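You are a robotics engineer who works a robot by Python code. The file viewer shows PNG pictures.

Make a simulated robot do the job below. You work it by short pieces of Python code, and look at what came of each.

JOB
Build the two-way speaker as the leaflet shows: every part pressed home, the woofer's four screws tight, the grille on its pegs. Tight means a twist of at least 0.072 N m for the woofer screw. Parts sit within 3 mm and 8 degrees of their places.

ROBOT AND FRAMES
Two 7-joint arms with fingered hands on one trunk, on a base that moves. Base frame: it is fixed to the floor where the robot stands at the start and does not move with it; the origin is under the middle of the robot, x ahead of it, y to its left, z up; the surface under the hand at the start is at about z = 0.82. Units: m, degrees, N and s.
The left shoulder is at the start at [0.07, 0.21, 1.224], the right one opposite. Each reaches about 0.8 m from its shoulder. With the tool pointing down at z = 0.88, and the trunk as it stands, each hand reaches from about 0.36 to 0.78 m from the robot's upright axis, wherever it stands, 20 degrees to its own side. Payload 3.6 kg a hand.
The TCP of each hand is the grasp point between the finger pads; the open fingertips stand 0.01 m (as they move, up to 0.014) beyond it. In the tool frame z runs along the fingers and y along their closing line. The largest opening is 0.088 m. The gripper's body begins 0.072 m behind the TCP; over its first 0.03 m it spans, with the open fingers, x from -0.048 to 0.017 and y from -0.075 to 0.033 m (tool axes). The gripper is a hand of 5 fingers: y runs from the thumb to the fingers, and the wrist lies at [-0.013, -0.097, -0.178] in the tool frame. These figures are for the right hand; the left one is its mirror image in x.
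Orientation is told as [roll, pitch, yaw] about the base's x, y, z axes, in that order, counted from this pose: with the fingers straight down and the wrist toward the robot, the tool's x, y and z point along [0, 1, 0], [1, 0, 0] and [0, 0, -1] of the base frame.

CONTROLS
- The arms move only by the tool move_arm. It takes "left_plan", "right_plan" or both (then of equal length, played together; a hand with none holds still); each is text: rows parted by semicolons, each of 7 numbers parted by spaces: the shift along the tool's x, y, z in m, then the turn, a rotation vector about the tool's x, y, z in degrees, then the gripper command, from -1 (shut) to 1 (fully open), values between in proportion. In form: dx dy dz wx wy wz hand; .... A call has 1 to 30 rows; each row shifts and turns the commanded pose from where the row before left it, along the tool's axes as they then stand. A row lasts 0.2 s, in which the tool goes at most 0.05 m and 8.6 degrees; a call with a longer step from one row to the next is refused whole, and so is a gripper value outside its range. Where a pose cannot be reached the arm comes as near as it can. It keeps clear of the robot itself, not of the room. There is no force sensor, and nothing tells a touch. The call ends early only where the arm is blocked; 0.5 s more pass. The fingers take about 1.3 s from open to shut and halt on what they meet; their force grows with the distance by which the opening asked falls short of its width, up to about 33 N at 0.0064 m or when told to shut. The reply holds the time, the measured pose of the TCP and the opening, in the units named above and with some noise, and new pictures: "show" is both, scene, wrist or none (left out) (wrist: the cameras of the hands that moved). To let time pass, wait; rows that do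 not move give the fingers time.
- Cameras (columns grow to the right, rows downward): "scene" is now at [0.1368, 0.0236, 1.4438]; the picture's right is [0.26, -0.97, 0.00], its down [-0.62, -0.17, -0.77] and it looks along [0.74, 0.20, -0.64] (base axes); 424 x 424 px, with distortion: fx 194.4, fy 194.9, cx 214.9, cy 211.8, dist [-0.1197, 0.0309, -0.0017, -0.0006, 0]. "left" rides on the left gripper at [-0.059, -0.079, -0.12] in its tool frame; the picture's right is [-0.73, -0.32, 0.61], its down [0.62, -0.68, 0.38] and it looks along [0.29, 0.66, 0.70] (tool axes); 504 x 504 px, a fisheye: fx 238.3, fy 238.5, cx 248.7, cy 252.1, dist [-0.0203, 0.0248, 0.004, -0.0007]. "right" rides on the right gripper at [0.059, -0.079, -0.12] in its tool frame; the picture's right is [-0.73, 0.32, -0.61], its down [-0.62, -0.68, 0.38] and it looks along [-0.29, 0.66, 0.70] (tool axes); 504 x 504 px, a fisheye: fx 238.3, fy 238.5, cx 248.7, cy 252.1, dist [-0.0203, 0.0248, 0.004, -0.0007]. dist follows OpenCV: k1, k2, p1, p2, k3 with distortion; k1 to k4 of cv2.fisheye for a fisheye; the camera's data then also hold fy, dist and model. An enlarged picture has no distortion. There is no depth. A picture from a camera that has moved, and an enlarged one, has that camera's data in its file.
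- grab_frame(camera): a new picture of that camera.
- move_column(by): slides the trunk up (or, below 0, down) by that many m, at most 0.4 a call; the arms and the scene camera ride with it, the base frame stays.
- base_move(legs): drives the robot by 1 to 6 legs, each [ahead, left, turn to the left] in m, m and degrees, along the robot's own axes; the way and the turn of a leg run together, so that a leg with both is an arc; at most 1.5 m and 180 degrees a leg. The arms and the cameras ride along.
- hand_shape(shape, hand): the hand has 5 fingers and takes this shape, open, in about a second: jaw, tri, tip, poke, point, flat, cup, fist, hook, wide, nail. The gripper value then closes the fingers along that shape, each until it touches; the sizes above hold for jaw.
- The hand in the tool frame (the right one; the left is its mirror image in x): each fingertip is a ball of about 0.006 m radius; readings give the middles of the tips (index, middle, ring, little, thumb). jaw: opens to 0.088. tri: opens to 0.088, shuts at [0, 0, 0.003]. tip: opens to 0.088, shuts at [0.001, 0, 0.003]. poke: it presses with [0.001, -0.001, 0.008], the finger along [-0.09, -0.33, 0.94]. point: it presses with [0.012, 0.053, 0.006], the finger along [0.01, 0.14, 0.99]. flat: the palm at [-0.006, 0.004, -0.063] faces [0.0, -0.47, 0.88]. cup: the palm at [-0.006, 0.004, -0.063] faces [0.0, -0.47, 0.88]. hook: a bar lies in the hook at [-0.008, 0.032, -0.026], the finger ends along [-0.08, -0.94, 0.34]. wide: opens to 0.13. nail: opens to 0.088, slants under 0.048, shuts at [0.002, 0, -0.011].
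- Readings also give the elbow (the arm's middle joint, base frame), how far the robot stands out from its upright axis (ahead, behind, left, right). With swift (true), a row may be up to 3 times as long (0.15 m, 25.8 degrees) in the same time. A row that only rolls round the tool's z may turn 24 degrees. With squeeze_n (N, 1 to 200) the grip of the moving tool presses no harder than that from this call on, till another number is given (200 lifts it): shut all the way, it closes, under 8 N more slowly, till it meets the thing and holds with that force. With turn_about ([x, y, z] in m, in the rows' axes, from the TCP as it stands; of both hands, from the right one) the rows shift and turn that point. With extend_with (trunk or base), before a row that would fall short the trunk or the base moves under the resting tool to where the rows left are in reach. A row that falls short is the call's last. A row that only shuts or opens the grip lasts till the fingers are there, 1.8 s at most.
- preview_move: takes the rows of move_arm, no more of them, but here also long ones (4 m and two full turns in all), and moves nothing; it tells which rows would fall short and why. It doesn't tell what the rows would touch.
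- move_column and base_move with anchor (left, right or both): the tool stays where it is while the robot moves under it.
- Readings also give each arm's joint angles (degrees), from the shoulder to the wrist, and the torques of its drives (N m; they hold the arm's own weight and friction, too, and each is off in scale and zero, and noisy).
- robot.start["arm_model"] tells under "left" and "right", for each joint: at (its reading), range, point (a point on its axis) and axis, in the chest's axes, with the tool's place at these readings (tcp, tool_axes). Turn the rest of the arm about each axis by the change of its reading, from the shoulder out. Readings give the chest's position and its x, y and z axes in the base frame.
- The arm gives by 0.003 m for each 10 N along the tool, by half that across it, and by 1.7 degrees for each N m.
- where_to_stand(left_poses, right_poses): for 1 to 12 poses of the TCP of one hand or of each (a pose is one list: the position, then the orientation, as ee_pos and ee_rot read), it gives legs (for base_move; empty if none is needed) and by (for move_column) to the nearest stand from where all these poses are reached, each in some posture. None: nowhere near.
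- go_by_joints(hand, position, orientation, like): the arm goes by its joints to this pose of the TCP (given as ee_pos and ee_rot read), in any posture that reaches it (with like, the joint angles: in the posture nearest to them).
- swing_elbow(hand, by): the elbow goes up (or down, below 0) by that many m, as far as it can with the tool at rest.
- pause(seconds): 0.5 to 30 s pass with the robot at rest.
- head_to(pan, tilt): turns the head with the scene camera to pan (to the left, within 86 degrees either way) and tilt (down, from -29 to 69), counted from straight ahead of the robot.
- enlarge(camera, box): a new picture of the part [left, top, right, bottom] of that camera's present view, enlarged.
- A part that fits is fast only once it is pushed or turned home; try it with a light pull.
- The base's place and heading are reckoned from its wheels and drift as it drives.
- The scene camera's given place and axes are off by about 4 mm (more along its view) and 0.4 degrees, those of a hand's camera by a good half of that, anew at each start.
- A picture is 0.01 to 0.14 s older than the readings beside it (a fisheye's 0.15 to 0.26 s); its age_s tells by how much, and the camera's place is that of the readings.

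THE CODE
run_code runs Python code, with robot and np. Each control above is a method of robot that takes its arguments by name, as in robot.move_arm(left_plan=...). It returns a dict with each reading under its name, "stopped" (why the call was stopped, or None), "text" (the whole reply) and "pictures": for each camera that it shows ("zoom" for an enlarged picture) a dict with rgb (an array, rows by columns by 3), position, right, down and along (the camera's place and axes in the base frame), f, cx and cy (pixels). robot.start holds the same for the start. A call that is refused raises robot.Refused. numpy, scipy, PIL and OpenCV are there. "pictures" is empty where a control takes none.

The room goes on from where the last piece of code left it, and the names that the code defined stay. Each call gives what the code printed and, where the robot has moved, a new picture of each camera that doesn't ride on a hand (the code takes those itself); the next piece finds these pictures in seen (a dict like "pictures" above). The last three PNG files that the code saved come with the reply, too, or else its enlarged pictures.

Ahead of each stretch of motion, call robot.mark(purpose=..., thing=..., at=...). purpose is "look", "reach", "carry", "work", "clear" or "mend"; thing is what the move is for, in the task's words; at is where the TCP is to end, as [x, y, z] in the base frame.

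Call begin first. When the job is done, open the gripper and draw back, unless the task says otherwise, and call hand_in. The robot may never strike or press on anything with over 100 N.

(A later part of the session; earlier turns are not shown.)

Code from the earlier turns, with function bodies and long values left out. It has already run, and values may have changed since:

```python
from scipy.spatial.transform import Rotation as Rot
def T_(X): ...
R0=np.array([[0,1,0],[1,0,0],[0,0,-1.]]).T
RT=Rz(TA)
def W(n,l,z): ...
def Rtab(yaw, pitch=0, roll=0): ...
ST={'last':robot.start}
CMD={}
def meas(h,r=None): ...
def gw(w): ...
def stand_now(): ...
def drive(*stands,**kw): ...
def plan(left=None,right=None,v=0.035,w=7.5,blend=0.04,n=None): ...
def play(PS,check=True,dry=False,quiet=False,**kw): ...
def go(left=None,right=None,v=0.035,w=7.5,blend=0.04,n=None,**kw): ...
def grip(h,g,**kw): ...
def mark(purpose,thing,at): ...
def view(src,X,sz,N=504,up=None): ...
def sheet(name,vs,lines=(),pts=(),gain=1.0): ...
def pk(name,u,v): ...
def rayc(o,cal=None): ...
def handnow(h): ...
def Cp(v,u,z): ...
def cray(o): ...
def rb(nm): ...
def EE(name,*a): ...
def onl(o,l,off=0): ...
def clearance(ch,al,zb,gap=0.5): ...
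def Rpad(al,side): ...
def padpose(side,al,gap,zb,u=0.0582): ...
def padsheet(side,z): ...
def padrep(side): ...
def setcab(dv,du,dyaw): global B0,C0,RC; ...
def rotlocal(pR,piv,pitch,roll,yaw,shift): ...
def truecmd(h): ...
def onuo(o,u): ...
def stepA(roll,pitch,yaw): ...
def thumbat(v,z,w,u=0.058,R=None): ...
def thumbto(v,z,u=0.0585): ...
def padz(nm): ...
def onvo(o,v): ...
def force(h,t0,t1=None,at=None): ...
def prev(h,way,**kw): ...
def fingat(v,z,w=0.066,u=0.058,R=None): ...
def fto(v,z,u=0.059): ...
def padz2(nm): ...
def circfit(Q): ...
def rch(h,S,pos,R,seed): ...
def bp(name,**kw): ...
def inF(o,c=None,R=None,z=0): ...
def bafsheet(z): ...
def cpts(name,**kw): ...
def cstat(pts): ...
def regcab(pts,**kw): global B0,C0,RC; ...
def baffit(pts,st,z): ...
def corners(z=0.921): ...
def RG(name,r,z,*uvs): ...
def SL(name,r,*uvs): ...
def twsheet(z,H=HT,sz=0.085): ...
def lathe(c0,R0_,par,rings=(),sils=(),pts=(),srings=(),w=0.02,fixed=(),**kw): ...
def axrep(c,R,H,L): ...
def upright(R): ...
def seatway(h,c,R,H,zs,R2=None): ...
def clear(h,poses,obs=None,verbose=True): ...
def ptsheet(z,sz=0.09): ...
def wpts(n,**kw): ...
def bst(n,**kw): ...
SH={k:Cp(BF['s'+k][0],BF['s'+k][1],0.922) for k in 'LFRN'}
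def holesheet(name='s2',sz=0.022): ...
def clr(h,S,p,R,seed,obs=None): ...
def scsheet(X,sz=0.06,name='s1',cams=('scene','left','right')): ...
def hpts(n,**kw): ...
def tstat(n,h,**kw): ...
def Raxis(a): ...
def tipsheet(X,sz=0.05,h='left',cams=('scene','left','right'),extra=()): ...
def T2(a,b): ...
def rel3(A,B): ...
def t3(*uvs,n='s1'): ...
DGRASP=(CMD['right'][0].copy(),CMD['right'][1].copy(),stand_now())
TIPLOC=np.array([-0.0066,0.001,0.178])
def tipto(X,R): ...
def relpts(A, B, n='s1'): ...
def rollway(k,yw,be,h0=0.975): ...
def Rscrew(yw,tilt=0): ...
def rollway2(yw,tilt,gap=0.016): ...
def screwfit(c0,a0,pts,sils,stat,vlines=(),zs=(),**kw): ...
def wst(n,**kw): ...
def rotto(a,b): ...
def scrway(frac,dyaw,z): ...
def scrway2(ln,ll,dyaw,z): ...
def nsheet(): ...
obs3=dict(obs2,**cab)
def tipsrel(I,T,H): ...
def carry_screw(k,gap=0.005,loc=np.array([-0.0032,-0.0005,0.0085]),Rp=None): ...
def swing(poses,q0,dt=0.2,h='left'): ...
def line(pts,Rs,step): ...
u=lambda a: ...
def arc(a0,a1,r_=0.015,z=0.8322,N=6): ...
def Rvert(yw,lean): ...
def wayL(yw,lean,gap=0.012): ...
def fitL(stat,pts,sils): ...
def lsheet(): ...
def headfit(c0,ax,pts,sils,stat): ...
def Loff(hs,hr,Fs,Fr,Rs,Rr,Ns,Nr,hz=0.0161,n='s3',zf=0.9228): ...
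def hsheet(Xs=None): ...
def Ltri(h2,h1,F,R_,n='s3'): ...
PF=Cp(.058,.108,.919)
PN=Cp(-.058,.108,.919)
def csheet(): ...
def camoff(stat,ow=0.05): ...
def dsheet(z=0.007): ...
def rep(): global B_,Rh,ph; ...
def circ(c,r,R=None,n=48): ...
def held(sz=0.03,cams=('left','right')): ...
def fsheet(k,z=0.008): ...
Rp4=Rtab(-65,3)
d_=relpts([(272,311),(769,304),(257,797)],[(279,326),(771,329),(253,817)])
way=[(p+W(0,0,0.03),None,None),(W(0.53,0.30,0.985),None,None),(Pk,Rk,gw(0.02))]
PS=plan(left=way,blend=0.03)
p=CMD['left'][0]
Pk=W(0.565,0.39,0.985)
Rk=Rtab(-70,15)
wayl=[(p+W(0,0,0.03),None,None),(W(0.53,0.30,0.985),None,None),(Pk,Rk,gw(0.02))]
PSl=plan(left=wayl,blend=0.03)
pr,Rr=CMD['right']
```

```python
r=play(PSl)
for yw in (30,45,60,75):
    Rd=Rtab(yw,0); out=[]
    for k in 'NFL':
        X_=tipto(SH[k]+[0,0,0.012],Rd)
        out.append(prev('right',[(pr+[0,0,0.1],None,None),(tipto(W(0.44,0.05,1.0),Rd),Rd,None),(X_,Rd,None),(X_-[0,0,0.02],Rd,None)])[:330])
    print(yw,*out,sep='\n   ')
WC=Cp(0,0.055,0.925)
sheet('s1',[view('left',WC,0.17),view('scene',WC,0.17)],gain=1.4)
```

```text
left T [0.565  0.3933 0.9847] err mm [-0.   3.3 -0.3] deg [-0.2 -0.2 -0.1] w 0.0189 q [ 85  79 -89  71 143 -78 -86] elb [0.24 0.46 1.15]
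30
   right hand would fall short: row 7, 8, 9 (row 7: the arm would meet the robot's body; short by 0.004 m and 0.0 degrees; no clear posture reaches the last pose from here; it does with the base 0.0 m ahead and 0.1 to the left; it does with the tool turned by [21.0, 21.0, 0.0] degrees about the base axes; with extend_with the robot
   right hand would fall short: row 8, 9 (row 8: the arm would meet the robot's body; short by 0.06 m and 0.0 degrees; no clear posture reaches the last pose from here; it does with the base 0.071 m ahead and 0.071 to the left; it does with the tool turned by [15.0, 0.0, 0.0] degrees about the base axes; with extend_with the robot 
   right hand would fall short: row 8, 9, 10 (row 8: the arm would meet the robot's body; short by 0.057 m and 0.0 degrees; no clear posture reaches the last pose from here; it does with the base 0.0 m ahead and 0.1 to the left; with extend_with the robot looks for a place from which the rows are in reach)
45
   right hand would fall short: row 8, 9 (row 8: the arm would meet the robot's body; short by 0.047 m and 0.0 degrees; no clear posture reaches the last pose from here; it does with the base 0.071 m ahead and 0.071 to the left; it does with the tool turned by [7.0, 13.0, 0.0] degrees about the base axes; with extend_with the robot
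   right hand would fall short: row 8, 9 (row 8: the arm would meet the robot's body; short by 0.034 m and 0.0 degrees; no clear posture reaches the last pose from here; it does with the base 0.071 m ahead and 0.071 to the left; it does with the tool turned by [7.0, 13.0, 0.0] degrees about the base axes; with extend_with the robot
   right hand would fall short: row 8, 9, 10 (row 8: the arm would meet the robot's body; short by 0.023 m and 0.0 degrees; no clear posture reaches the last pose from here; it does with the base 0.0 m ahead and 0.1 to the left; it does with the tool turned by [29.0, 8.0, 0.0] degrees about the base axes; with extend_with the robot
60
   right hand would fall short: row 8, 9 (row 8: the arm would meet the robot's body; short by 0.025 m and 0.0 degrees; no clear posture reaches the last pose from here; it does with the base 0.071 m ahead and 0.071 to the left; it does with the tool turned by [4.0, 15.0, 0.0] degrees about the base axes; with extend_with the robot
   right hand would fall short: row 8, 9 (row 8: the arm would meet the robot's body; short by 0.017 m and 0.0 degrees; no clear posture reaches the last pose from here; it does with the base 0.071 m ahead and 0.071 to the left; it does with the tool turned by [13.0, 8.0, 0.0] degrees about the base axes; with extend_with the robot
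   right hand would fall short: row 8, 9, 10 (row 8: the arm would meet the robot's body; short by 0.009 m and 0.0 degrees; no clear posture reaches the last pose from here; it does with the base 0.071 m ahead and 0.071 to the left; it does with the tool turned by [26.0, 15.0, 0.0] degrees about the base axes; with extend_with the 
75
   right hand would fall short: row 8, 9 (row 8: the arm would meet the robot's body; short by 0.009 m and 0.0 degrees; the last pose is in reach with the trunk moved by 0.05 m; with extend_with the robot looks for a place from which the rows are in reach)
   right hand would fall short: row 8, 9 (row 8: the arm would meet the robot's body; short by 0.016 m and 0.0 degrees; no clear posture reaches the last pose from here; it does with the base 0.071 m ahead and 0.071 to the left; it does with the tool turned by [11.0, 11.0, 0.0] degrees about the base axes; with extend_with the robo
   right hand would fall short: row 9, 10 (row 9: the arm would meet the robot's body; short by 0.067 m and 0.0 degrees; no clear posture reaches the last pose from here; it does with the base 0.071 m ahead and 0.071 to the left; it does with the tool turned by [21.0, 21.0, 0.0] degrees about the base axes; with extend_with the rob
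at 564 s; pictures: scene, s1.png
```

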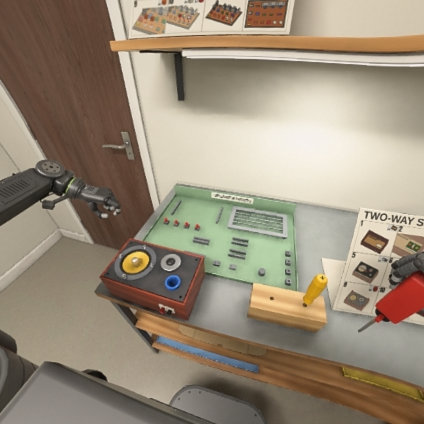

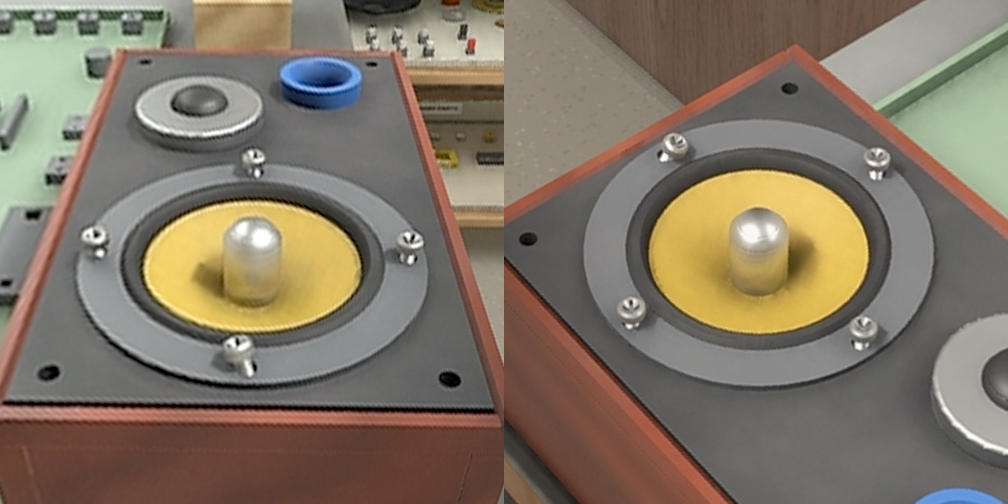

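```python
print(stand_now(), ST['last']['right_joint angles'], DGRASP)
qr=np.array(ST['last']['right_joint angles'])
for S_ in ([0.095,0.10,0,1.16],[0.095,0.18,0,1.16],[0.095,0.18,0,1.26],[0.095,0.25,0,1.26],[0.095,0.12,15,1.26]):
    for yw in (30,45,60,75):
        Rd=Rtab(yw,0); print(S_,yw,[clr('right',S_,tipto(SH[k]+[0,0,0.006],Rd),Rd,qr,obs3)[:2] for k in 'NL'])
```

```text
(np.float64(0.09514634447384067), np.float64(-0.048751852613672535), 0.3000000000000007, 1.1596) [131.9, 94.5, -106.9, 137.0, 105.9, -72.1, 0.8] (array([0.4931, 0.0156, 1.002 ]), array([[-0.965 , -0.2622,  0.    ],
       [-0.2622,  0.965 ,  0.    ],
       [ 0.    ,  0.    , -1.    ]]), (np.float64(0.0952428461232879), np.float64(-0.04877807153153662), 0.3000000000000007, 1.1591))
[0.095, 0.1, 0, 1.16] 30 [(array([134.,  -5., -97., 109.,  91., -63.,  90.]), 0.0001), (array([128., -13., -98.,  90.,  91., -64.,  78.]), 0.0001)]
[0.095, 0.1, 0, 1.16] 45 [(array([128.,  -0., -94., 111.,  88., -59.,  75.]), 0.0), (array([122.,  -8., -95.,  92.,  89., -60.,  63.]), 0.0)]
[0.095, 0.1, 0, 1.16] 60 [(array([122.,   3., -92., 111.,  90., -55.,  56.]), 0.0), (array([117.,  -5., -92.,  92.,  92., -56.,  44.]), 0.0)]
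[0.095, 0.1, 0, 1.16] 75 [(array([116.,   6., -89., 109.,  96., -53.,  35.]), 0.0), (array([112.,  -4., -89.,  89.,  99., -55.,  22.]), 0.0)]
[0.095, 0.18, 0, 1.16] 30 [(array([135.,  10., -98., 124.,  89., -63.,  91.]), 0.0), (array([129.,   2., -99., 107.,  88., -62.,  82.]), 0.0)]
[0.095, 0.18, 0, 1.16] 45 [(array([128.,  15., -95., 125.,  87., -59.,  74.]), 0.0), (array([123.,   6., -96., 108.,  88., -58.,  65.]), 0.0)]
[0.095, 0.18, 0, 1.16] 60 [(array([122.,  19., -92., 124.,  90., -55.,  54.]), 0.0), (array([118.,   9., -93., 107.,  91., -55.,  45.]), 0.0)]
[0.095, 0.18, 0, 1.16] 75 [(array([116.,  21., -89., 122.,  98., -53.,  32.]), 0.0), (array([112.,  11., -90., 104.,  99., -54.,  23.]), 0.0)]
[0.095, 0.18, 0, 1.26] 30 [(array([ 123.,    4., -107.,  129.,   68.,  -63.,  106.]), 0.0), (array([ 117.,   -1., -106.,  112.,   70.,  -62.,   94.]), 0.0)]
[0.095, 0.18, 0, 1.26] 45 [(array([ 116.,   10., -104.,  130.,   65.,  -59.,   88.]), 0.0), (array([ 111.,    4., -102.,  113.,   68.,  -58.,   76.]), 0.0)]
[0.095, 0.18, 0, 1.26] 60 [(array([ 110.,   16., -101.,  130.,   67.,  -54.,   66.]), 0.0), (array([106.,   8., -99., 112.,  72., -52.,  54.]), 0.0)]
[0.095, 0.18, 0, 1.26] 75 [(array([105.,  19., -98., 127.,  76., -48.,  42.]), 0.0), (array([102.,  11., -97., 109.,  82., -48.,  30.]), 0.0)]
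[0.095, 0.25, 0, 1.26] 30 [(array([ 123.,   18., -109.,  141.,   64.,  -64.,  104.]), 0.0), (array([ 118.,   11., -108.,  125.,   66.,  -62.,   94.]), 0.0)]
[0.095, 0.25, 0, 1.26] 45 [(array([ 115.,   26., -105.,  141.,   63.,  -60.,   83.]), 0.0), (array([ 111.,   18., -103.,  125.,   66.,  -58.,   74.]), 0.0)]
[0.095, 0.25, 0, 1.26] 60 [(array([ 108.,   31., -101.,  139.,   68.,  -54.,   59.]), 0.0), (array([ 105.,   22., -100.,  123.,   72.,  -52.,   51.]), 0.0)]
[0.095, 0.25, 0, 1.26] 75 [(array([104.,  35., -98., 136.,  78., -49.,  34.]), 0.0), (array([102.,  24., -97., 120.,  83., -48.,  26.]), 0.0)]
[0.095, 0.12, 15, 1.26] 30 [(array([ 127.,    5., -111.,  128.,   72.,  -66.,  115.]), 0.0), (array([ 120.,    2., -111.,  112.,   72.,  -65.,  102.]), 0.0)]
[0.095, 0.12, 15, 1.26] 45 [(array([ 120.,   12., -108.,  130.,   66.,  -63.,   99.]), 0.0), (array([ 113.,    9., -106.,  114.,   68.,  -61.,   85.]), 0.0)]
[0.095, 0.12, 15, 1.26] 60 [(array([ 113.,   19., -104.,  131.,   64.,  -59.,   79.]), 0.0), (array([ 107.,   14., -102.,  114.,   68.,  -56.,   66.]), 0.0)]
[0.095, 0.12, 15, 1.26] 75 [(array([ 107.,   24., -100.,  129.,   69.,  -53.,   56.]), 0.0), (array([103.,  17., -99., 112.,  75., -51.,  43.]), 0.0)]
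at 564 s; pictures: none, as the robot has not moved
```

```python
Rd=Rtab(60,0)
wA=[(tipto(W(0.45,-0.31,1.03),Rr),Rtab(48,0),None),(tipto(W(0.47,-0.12,1.04),Rd),Rd,None),(tipto(W(0.47,-0.03,0.99),Rd),Rd,None)]
wB=[(tipto(W(0.415,-0.28,0.95),Rr),Rtab(48,0),None),(tipto(W(0.41,-0.13,0.97),Rd),Rd,None),(tipto(W(0.45,-0.03,0.97),Rd),Rd,None)]
for w_ in (wA,wB):
    print(prev('right',w_)); PS=plan(right=w_,blend=0.04); print(len(PS['right']),clear('right',PS['right'],obs3))
    tips=np.array([T_(q_[0]+q_[1]@TIPLOC) for q_ in PS['right']]); print(tips)
```

```text
every row is in reach
14 ({'yellow': (np.float64(0.169), 'palm'), 'leaflet': (np.float64(0.09), 'palm'), 'block': (np.float64(0.264), 'palm'), 'cab': (np.float64(0.322), 'palm'), 'plug': (np.float64(0.401), 'palm')}, array([123.,  34., -88., 119., 106., -62.,  32.]), array([ 0.39, -0.41,  1.31]))
[[ 0.45   -0.3191  0.911 ]
 [ 0.4501 -0.3165  0.944 ]
 [ 0.4501 -0.3139  0.977 ]
 [ 0.4505 -0.3082  1.0094]
 [ 0.4529 -0.2836  1.0299]
 [ 0.4564 -0.2508  1.0331]
 [ 0.4598 -0.2177  1.0349]
 [ 0.4633 -0.1846  1.0366]
 [ 0.4667 -0.1515  1.0381]
 [ 0.4691 -0.1187  1.034 ]
 [ 0.47   -0.0879  1.0221]
 [ 0.47   -0.0589  1.0061]
 [ 0.47   -0.0372  0.994 ]
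 [ 0.47   -0.03    0.99  ]]
every row is in reach
11 ({'yellow': (np.float64(0.164), 'palm'), 'leaflet': (np.float64(0.093), 'palm'), 'block': (np.float64(0.26), 'palm'), 'cab': (np.float64(0.304), 'palm'), 'plug': (np.float64(0.387), 'palm')}, array([122.,  35., -88., 125., 102., -60.,  37.]), array([ 0.39, -0.41,  1.3 ]))
[[ 0.4445 -0.3136  0.9079]
 [ 0.4281 -0.2939  0.9315]
 [ 0.4169 -0.2661  0.9489]
 [ 0.4136 -0.2322  0.9563]
 [ 0.4124 -0.1975  0.961 ]
 [ 0.4113 -0.1627  0.9656]
 [ 0.4146 -0.1281  0.9688]
 [ 0.4242 -0.0946  0.97  ]
 [ 0.4371 -0.0623  0.97  ]
 [ 0.4468 -0.0381  0.97  ]
 [ 0.45   -0.03    0.97  ]]
at 564 s; pictures: scene
```

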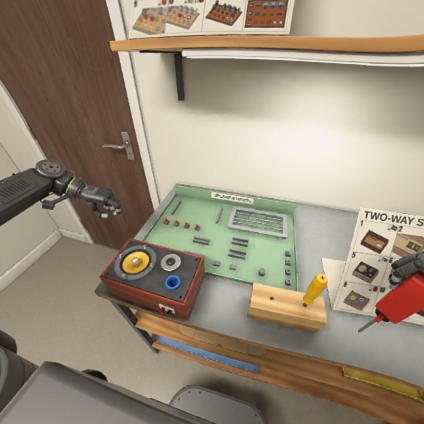

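```python
mark('carry','power driver',tipto(SH['L']+[0,0,0.018],Rd))
r=go(right=wB,blend=0.04)
r=drive((0.095,0.18,0.3),anchor='left')
print(r['text'][:300])
```

```text
right T [ 0.4438 -0.0238  1.1464] err mm [ 0.   3.8 -1.6] deg [-0.1 -0.1 -0.1] w 0.0238 q [ 134   34 -100  126  108  -51   36] elb [ 0.36 -0.4   1.35]
stand [0.0915 0.1765 0.4    1.161 ]
left T [0.5646 0.3911 0.9841] err mm [0. 0. 0.] deg [0. 0. 0.] w 0.0189 q [ 90  73 -95 110 127 -45 -52] elb [0.27 0.67 1.16]
right T [0.4428 0.2037 1.147 ] err mm [0. 0. 0.] deg [0. 0. 0.] w 0.0238 q [ 134   34 -100  126  108  -51   36] elb [ 0.36 -0.18  1.34]
time_s: 572.7
left_ee_pos: [0.4423, 0.5255, 0.9841]
left_ee_rot: [0.0, -15.2, -54.9]
left_width: 0.0189
left_shape: nail
left_fingertips: [[-0.002, 0.0153, -0.0097], [0.0078, -0.0026, -0.04], [0.0205, -0.0057, -0.0469], [0.0311, -0.0074, -0.0522], [-0.002, -0.0165, -0.0118]]
left_joint angles: [89.7
at 573 s; pictures: scene
```

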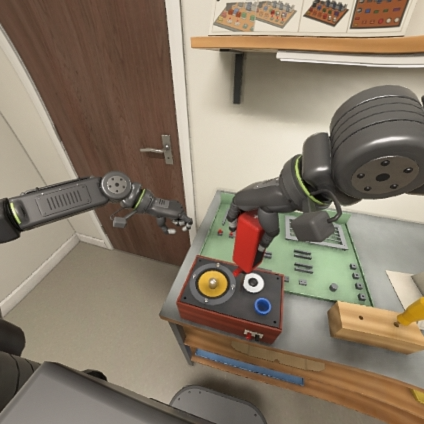

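```python
print(ST['last']['right_fingertips'])
pr,Rr=CMD['right']; Xt=pr+Rr@TIPLOC
sheet('s1',[view('scene',pr+Rr@np.array([0,0,0.07]),0.26),view('left',pr+Rr@np.array([0,0,0.07]),0.26),view('right',pr+Rr@np.array([0,0,0.05]),0.26),view('right',Xt,0.12)],gain=1.3,pts=[Xt])
```

```text
[[0.0047, 0.0208, 0.0038], [-0.0103, 0.0206, 0.0031], [-0.0236, 0.0225, 0.0], [-0.0362, 0.014, -0.0102], [-0.0004, -0.0227, 0.0019]]
at 573 s; pictures: s1.png
```

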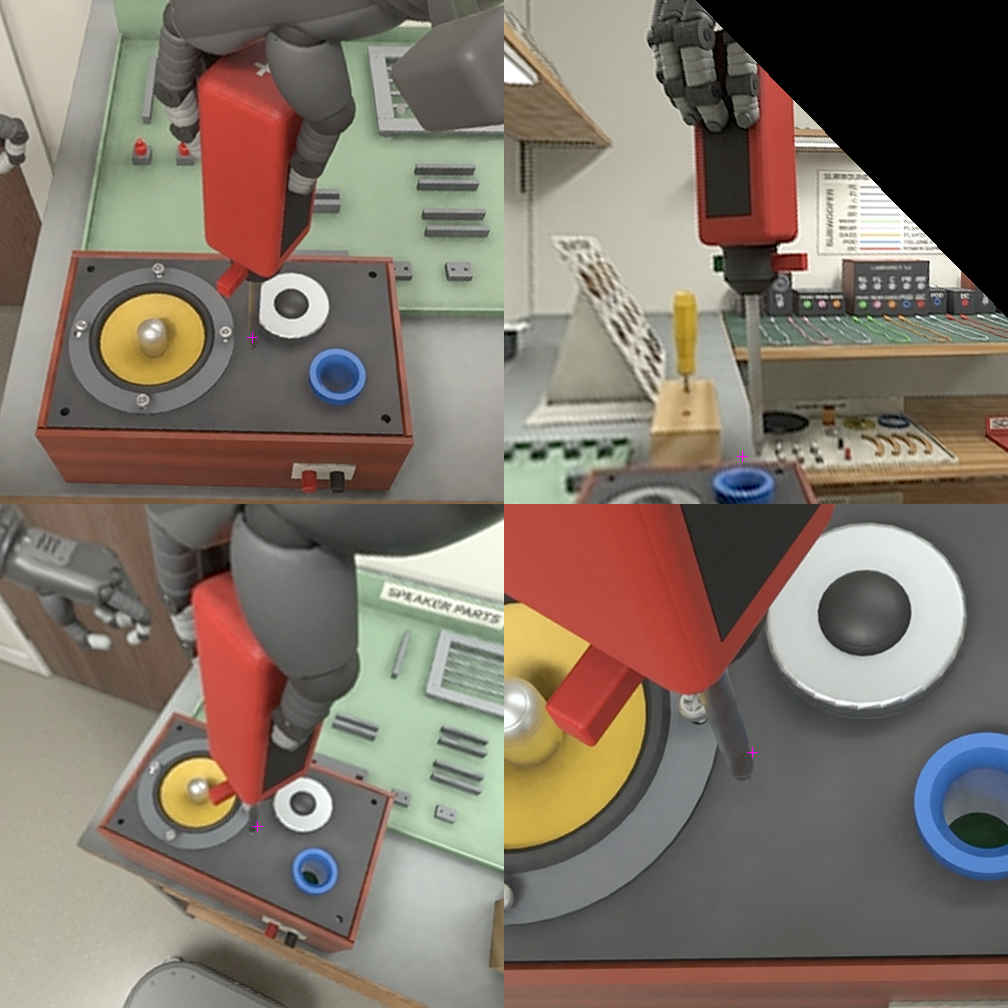

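```python
Xt2=Xt+W(-0.007,0,0)
sheet('s1',[view('scene',Xt2+[0,0,0.02],0.07),view('left',Xt2+[0,0,0.035],0.11),view('right',Xt2+[0,0,0.02],0.06),view('scene',pr,0.09)],gain=1.4)
sheet('s2',[view('scene',WC,0.16),view('left',WC,0.16),view('right',WC,0.16),view('right',pr,0.09)],gain=1.4,pts=[PF,PN]+[SH[k] for k in 'LFRN'])
```

```text
at 573 s; pictures: s1.png, s2.png
```

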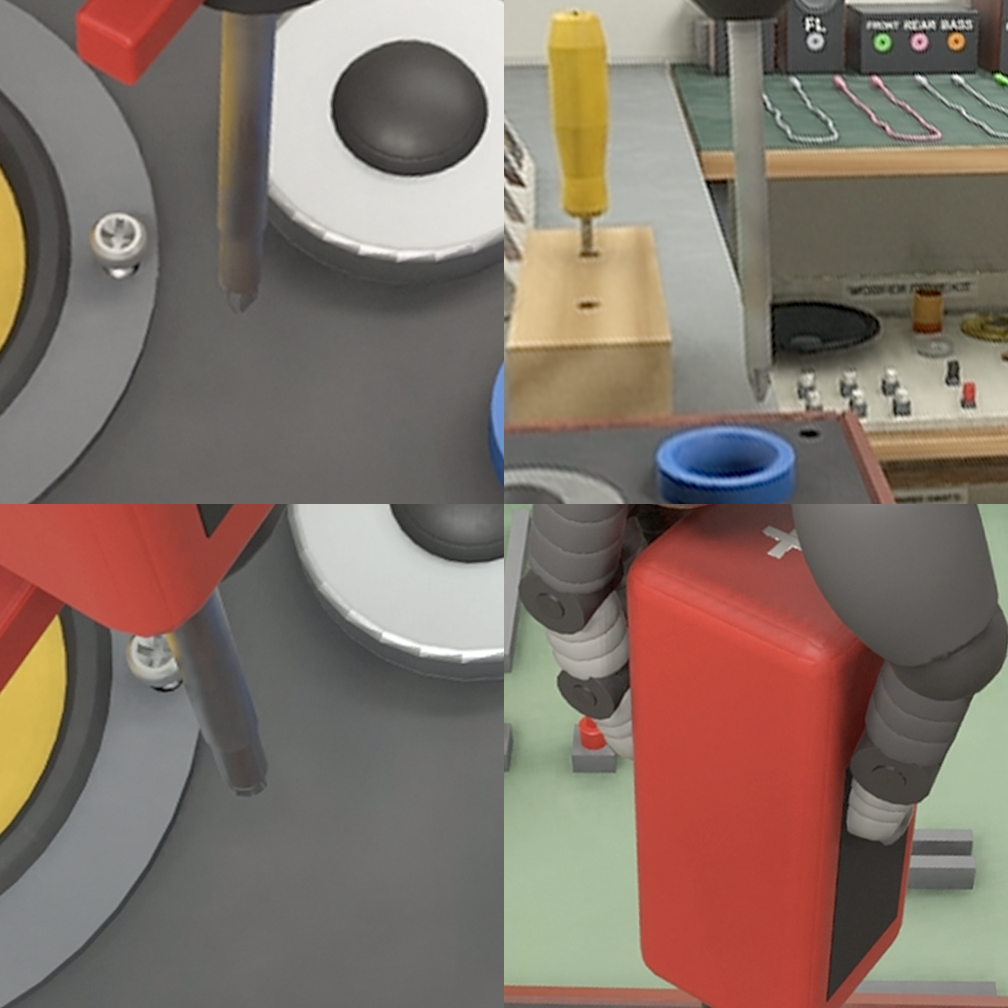

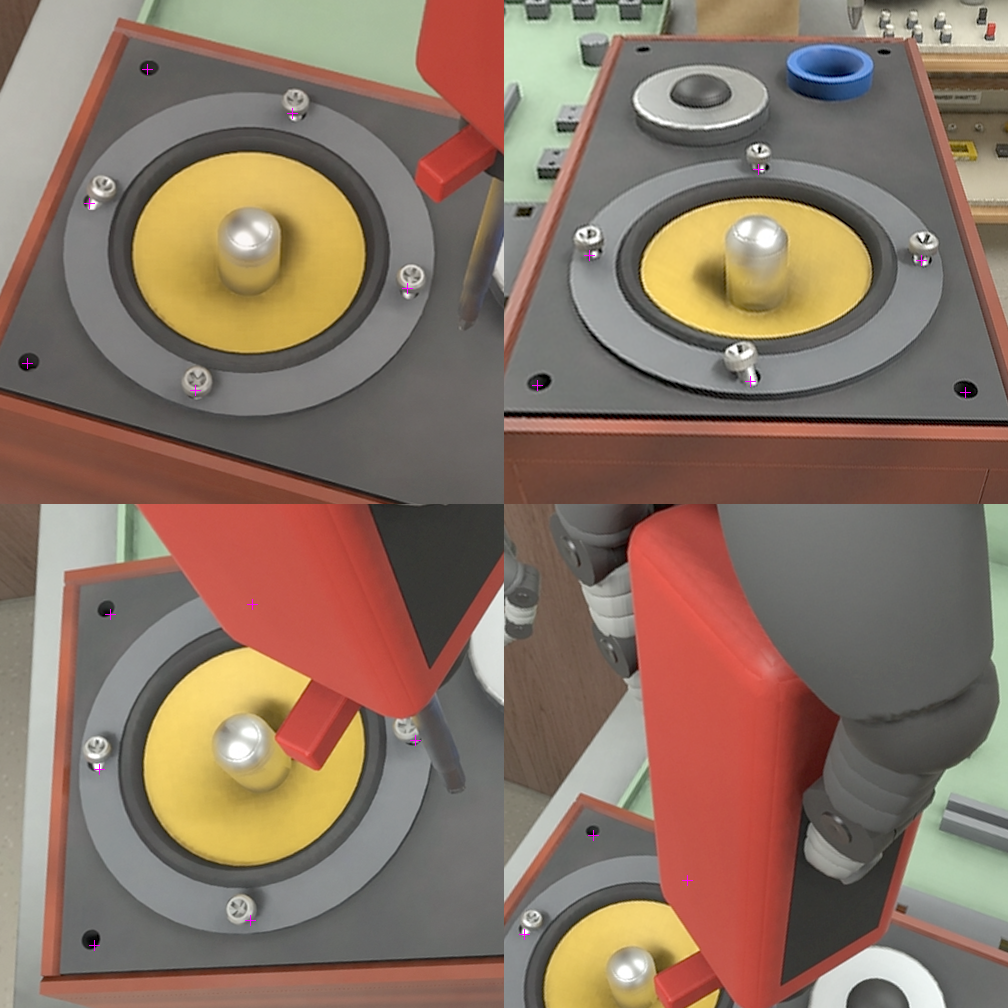

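```python
Xtip=t3((241,312),(762,402),(252,793))
ms=[]
for a,b in (((240,250),(249,30)),((757,290),(746,40)),((237,740),(194,630))):
    c1,d1=rayc(pk('s1',*a)); c2_,d2=rayc(pk('s1',*b)); m_=np.cross(d1,d2); ms.append(m_/np.linalg.norm(m_))
axd=np.linalg.svd(np.array(ms))[2][-1]; axd*=np.sign(axd[2]); print('axis',axd@RT,np.array(ms)@axd)
ph,Rh=handnow('right'); print('tip in tool',(Xtip-ph)@Rh,'axis in tool',-axd@Rh,'vs cmd',(Xtip-pr)@Rr)
v1=[view('scene',Xtip+[0,0,0.004],0.02),view('left',Xtip+[0,0,0.004],0.02)]
ST['last']=robot.pause(seconds=0.5); print(ST['last']['right_width'],ST['last']['right_fingertips'])
sheet('s3',v1+[view('scene',Xtip+[0,0,0.004],0.02),view('left',Xtip+[0,0,0.004],0.02)],gain=1.8)
```

```text
[0.4415 0.2017 0.9689] [1.4 0.8 1.7]
axis [ 0.0382 -0.009   0.9992] [-0.0091  0.0038  0.01  ]
tip in tool [ 0.0002 -0.0031  0.1788] axis in tool [ 0.0395 -0.0101  0.9992] vs cmd [ 0.0005 -0.0024  0.1781]
0.0238 [[0.0047, 0.0208, 0.0038], [-0.0103, 0.0206, 0.0031], [-0.0236, 0.0225, 0.0], [-0.0362, 0.014, -0.0102], [-0.0004, -0.0227, 0.0019]]
at 573 s; pictures: scene, s3.png
```

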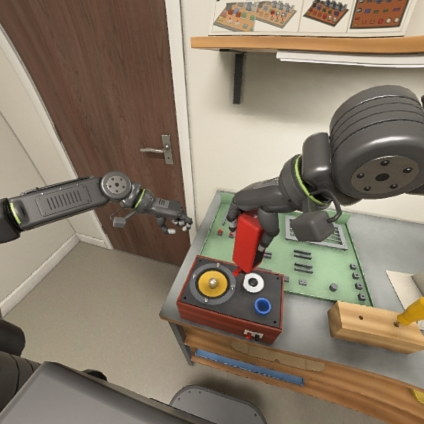

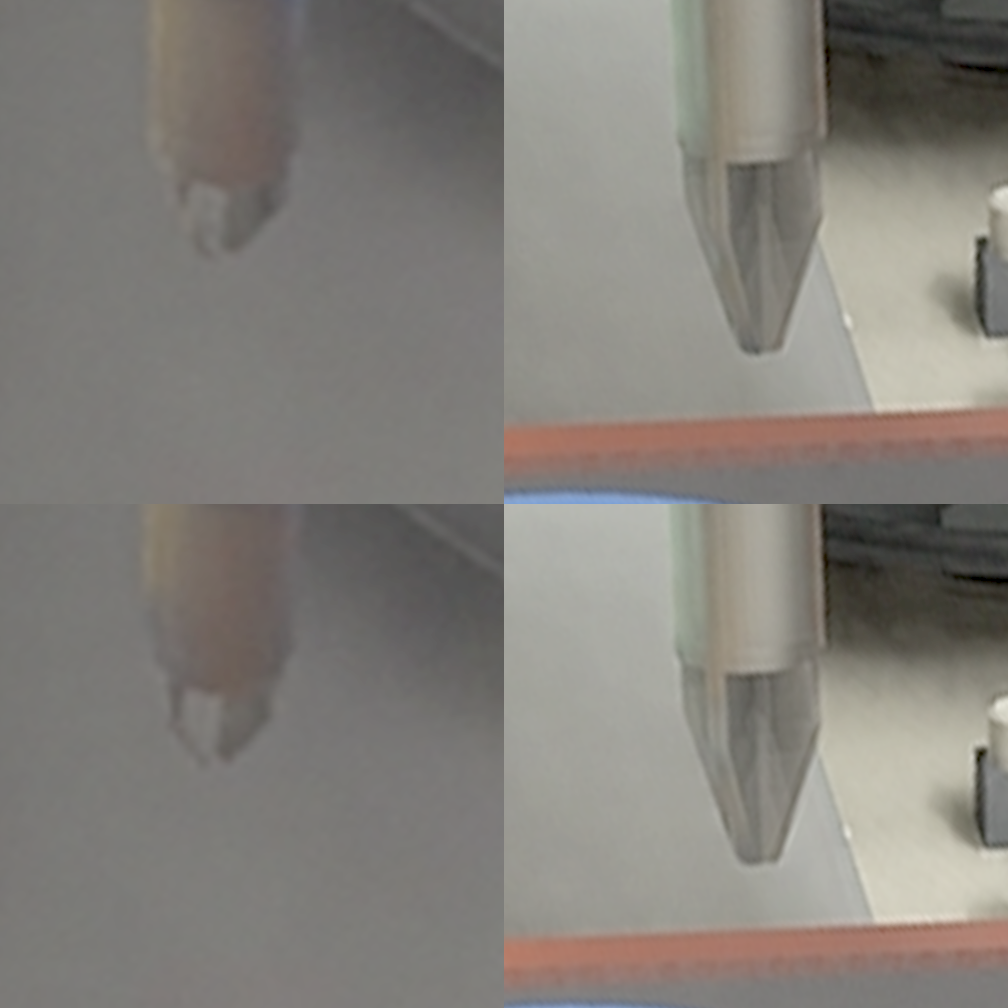

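```python
TIPLOC=np.array([0.0004,-0.0027,0.1784]); AXD=np.array([0.0395,-0.0101,0.9992]); AXD/=np.linalg.norm(AXD)
def upright(R,ax):
    v=R@ax; w=np.cross(v,[0,0,-1.]); return Rot.from_rotvec(w/np.linalg.norm(w)*np.arcsin(np.linalg.norm(w))).as_matrix()@R
Rd=upright(Rtab(60,0),AXD); print(Rd@AXD)
HL2=SH['L']+W(0.0038,-0.0033,0.0069)
way=[(tipto(W(0.474,0.315,0.962),Rd),Rd,None),(tipto(HL2+[0,0,0.005],Rd),Rd,None)]
PS=plan(right=way,blend=0.015,v=0.025); PS['right']+=[PS['right'][-1]]
print([T_(q_[0]+q_[1]@TIPLOC).round(3).tolist() for q_ in PS['right']])
mark('mend','woofer screw',PS['right'][-1][0])
r=play(PS)
def bsheet(X,sz=0.026,name='s1'): sheet(name,[view('left',X,sz),view('scene',X+[0,0,0.001],sz),view('right',X,sz),view('left',X+[0,0,0.03],0.13)],gain=1.7)
bsheet(HL2+[0,0,0.001])
```

```text
[-0. -0. -1.]
[[0.443, 0.209, 0.968], [0.45, 0.231, 0.967], [0.456, 0.253, 0.966], [0.462, 0.275, 0.964], [0.469, 0.296, 0.963], [0.475, 0.316, 0.955], [0.478, 0.322, 0.939], [0.479, 0.324, 0.934], [0.479, 0.324, 0.934]]
right T [0.4729 0.3283 1.1151] err mm [-0.8  0.7  2.9] deg [ 0.2  0.2 -0.1] w 0.0244 q [ 130    9 -103  108   98  -45   45] elb [ 0.41 -0.05  1.35]
at 576 s; pictures: scene, s1.png
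```

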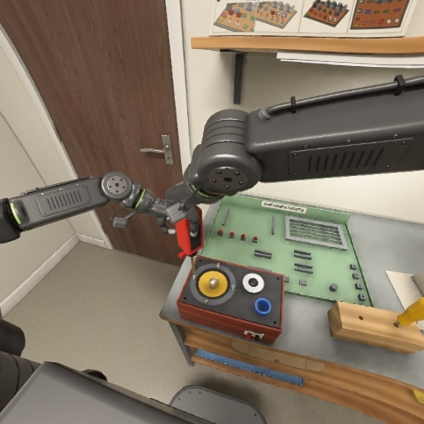

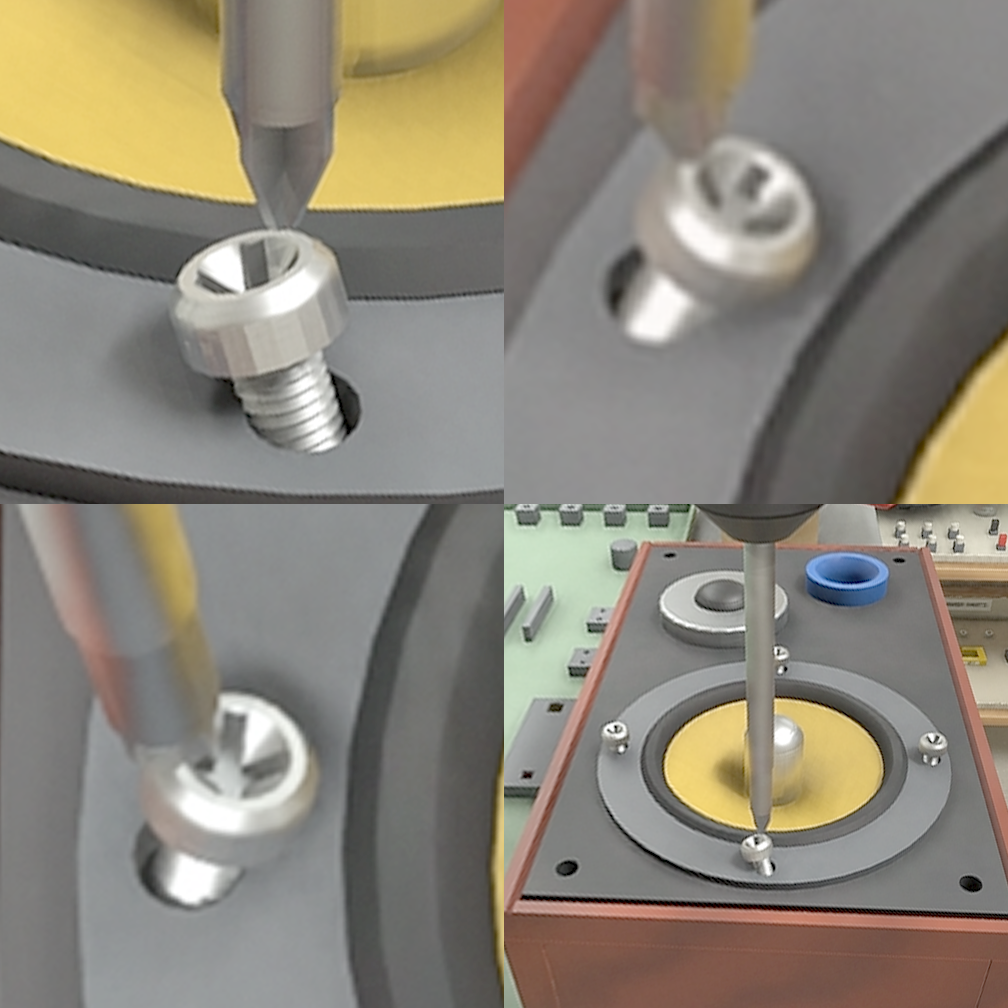

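```python
Hh=[(300,412),(660,296),(190,862)]; Fh=[(248,263),(750,186),(240,750)]
dh=relpts(Fh,Hh); dt=relpts([(283,228),(684,158)],Fh[:2])
```

```text
rel (n,l,z) mm [ 3.34 -3.4   7.88] res 0.5 ref [0.476  0.3267 0.9211]
rel (n,l,z) mm [-2.21  2.42  4.72] res 0.3 ref [0.4795 0.3233 0.929 ]
at 576 s; pictures: none, as the robot has not moved
```

```python
def rmove(*ds,hold=2,v=0.0025,**kw):
    p,R=CMD['right']; rows=[]; cur=np.zeros(3)
    for d in ds:
        d=np.array(d,float); k=int(np.ceil(np.linalg.norm(d-cur)/1000/v))
        rows+=[(p+W(*((cur+(d-cur)*(i+1)/k)/1000)),R,-1) for i in range(k)]; cur=d
    return play({'right':rows+[rows[-1]]*hold},**kw)
t0r=np.array(ST['last']['right_joint torques'])
r=rmove((1.6,-1.8,-2.0),(1.6,-1.8,-5.5)); print(force('right',t0r,at=TIPLOC))
bsheet(HL2)
```

```text
right T [0.4742 0.3266 1.1076] err mm [-1.1  0.8  0.9] deg [ 0.2  0.2 -0.1] w 0.0245 q [ 129    9 -103  109   97  -44   45] elb [ 0.41 -0.05  1.35]
(array([ 0.2,  0.2, -0.5]), array([-0.55, -0.87,  0.3 , -0.53,  0.04, -0.05, -0.03]))
at 577 s; pictures: scene, s1.png
```

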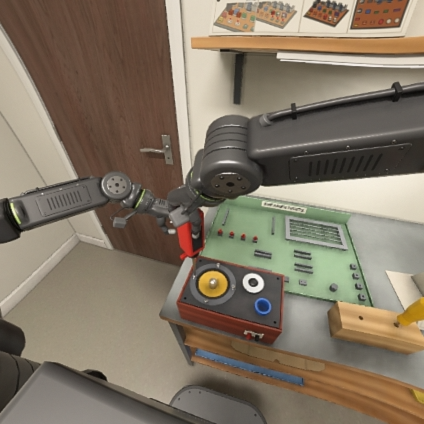

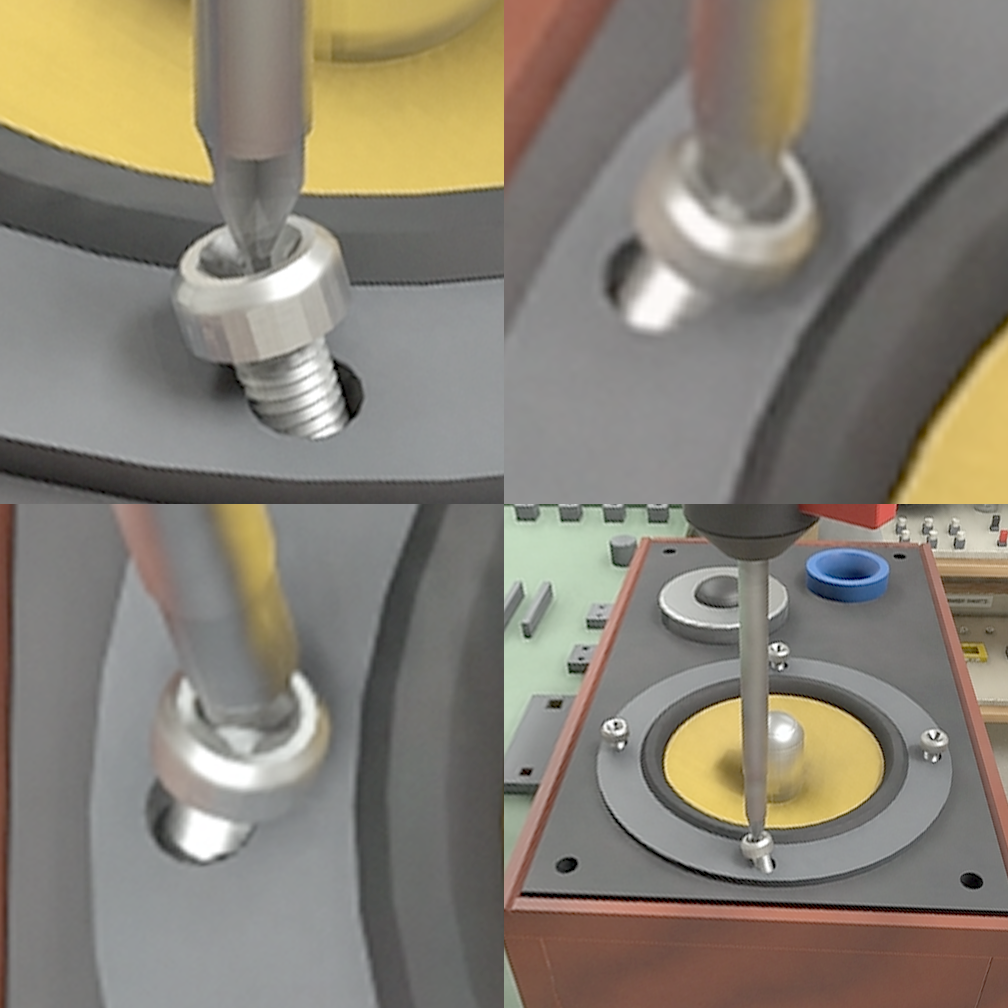

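```python
r=rmove((-2.7,3.6,-0.4),v=0.0009); print(force('right',t0r,at=TIPLOC))
bsheet(SH['L']+[0,0,0.007])
```

```text
right T [0.4708 0.3296 1.1078] err mm [-1.8  0.2  1.5] deg [ 0.2  0.2 -0.1] w 0.0245 q [ 129    8 -103  109   97  -44   46] elb [ 0.41 -0.05  1.35]
(array([-0. ,  0.3, -1.7]), array([-0.21, -0.42,  0.29,  0.07, -0.04, -0.04,  0.01]))
at 579 s; pictures: scene, s1.png
```

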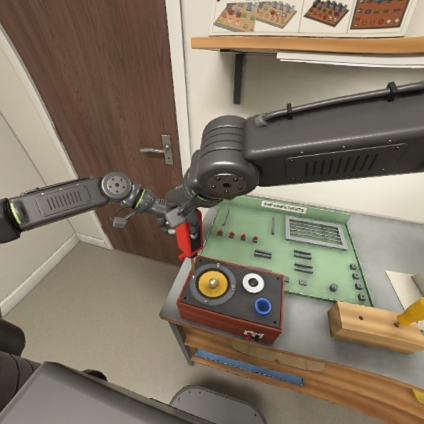

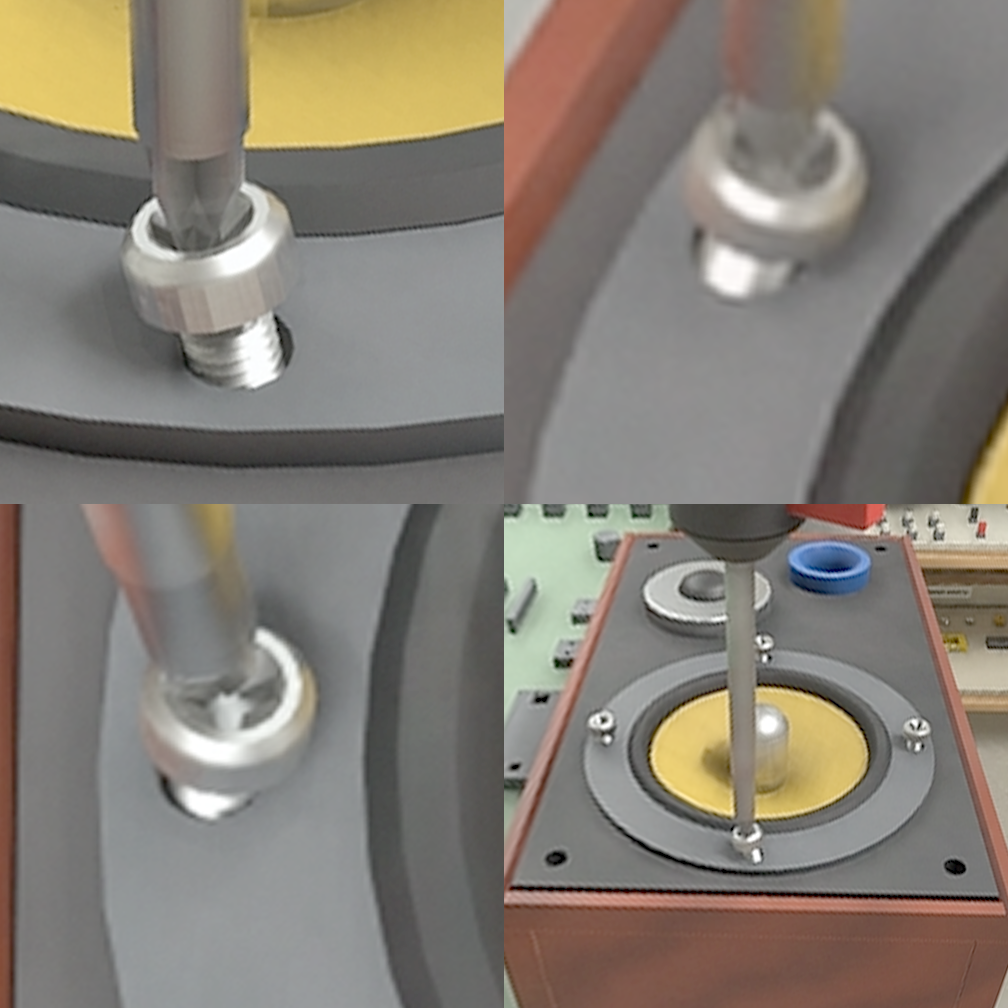

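```python
dh=relpts([(198,215),(780,148),(228,682)],[(237,348),(752,250),(210,768)])
e_=dh@RT*1000
r=rmove((-(e_[0]-0.3)-0.3,-(e_[1]-0.3),0),v=0.0009); print(force('right',t0r,at=TIPLOC))
bsheet(SH['L']+[0,0,0.007])
```

```text
rel (n,l,z) mm [ 1.83 -1.37  8.42] res 0.5 ref [0.476  0.3276 0.9221]
right T [0.4695 0.3291 1.1073] err mm [-1.3 -2.   1. ] deg [ 0.2  0.2 -0.1] w 0.0245 q [ 130    8 -103  109   97  -44   46] elb [ 0.41 -0.05  1.35]
(array([ 0.1, -0.2,  0.1]), array([-0.12, -0.83,  0.17, -0.37,  0.07, -0.  , -0.07]))
at 580 s; pictures: scene, s1.png
```

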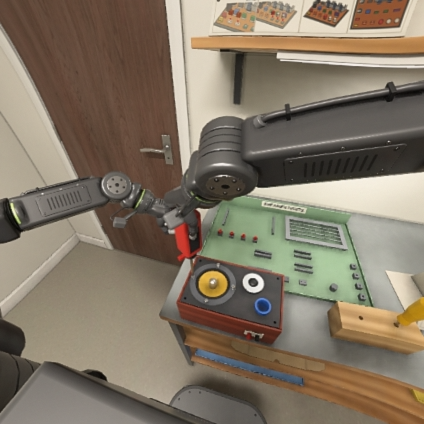

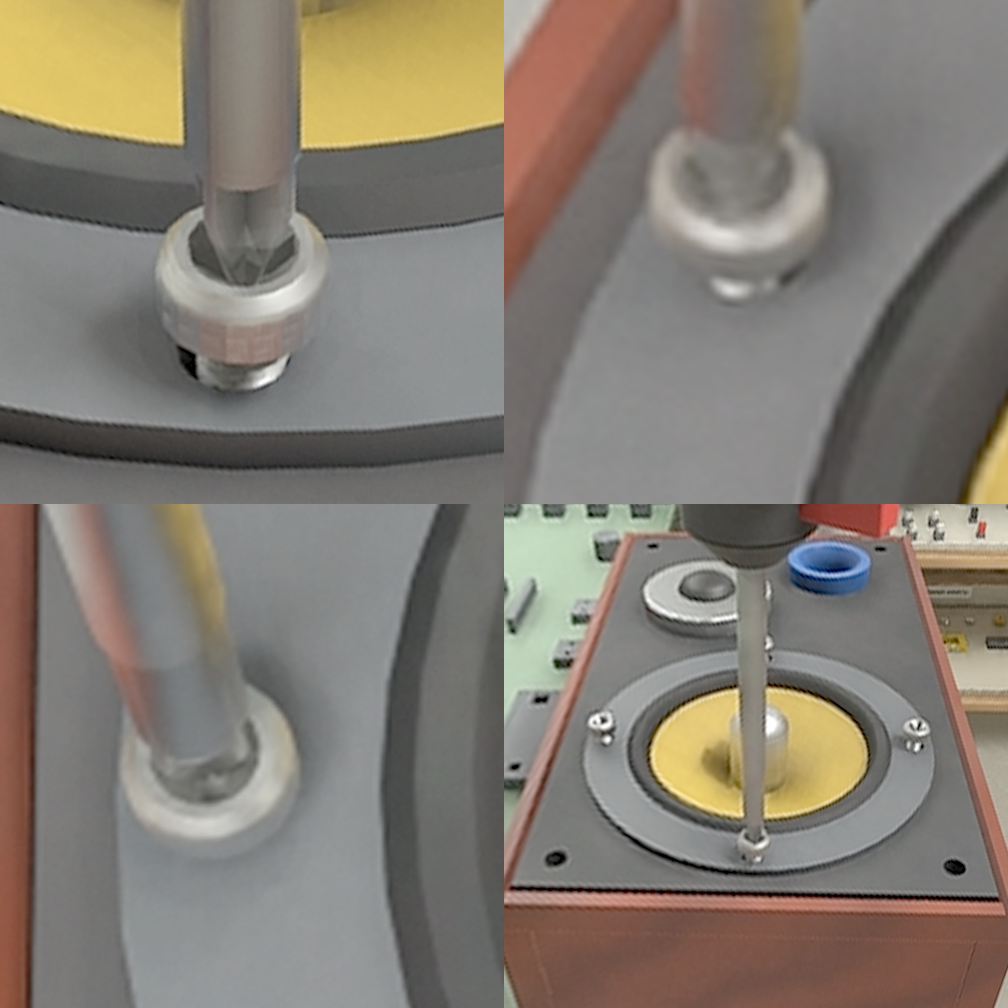

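```python
mark('work','woofer screw',CMD['right'][0]-[0,0,0.008])
t0r=np.array(ST['last']['right_joint torques'])
r=rmove((0,0,-5),v=0.00125); print(force('right',t0r,at=TIPLOC),r['right_fingertips'])
bsheet(SH['L']+[0,0,0.005])
```

```text
right T [0.4706 0.3314 1.107 ] err mm [-0.2  0.3  5.7] deg [ 0.1 -0.  -0.3] w 0.0245 q [ 129    8 -103  109   97  -44   47] elb [ 0.4  -0.04  1.35]
(array([  0.4,   0.3, -10.8]), array([-0.26, -0.08, -0.  , -0.31,  0.01, -0.03,  0.02])) [[0.0046, 0.0207, 0.0041], [-0.0106, 0.0209, 0.0033], [-0.0236, 0.0225, 0.0], [-0.0362, 0.014, -0.0102], [-0.0014, -0.0243, 0.0023]]
at 583 s; pictures: scene, s1.png
```

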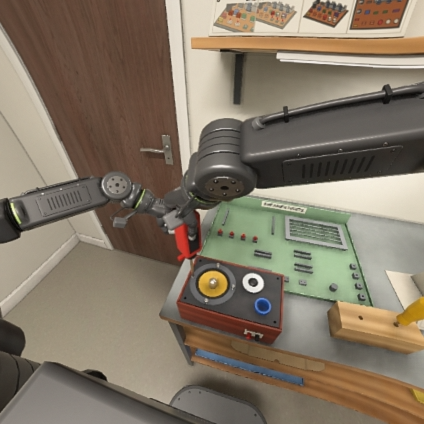

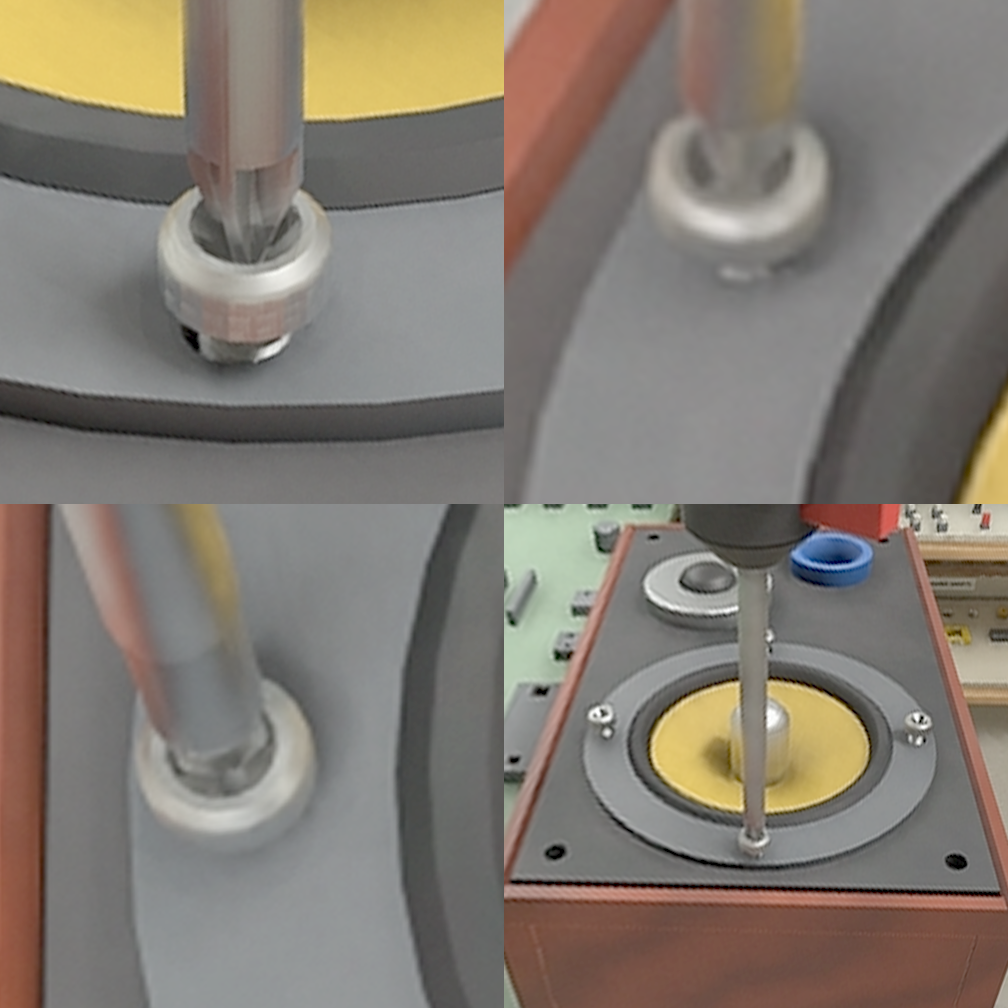

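```python
vs=[view('left',SH['L']+[0,0,0.006],0.02,336)]; 
for i in range(2):
    ST['last']=robot.pause(seconds=0.5); vs.append(view('left',SH['L']+[0,0,0.006],0.02,336)); print(ST['last']['time_s'],force('right',t0r,at=TIPLOC)[0],T_(meas('right')[0]))
vs.append(view('left',SH['L']+[0,0,0.075],0.07,336))
sheet('s1',vs,gain=1.7)
```

```text
587.1 [ 0.1  0.3 -6.3] [0.4707 0.3314 1.1043]
588.1 [ 0.   0.  -5.3] [0.4707 0.3314 1.1041]
at 589 s; pictures: scene, s1.png
```

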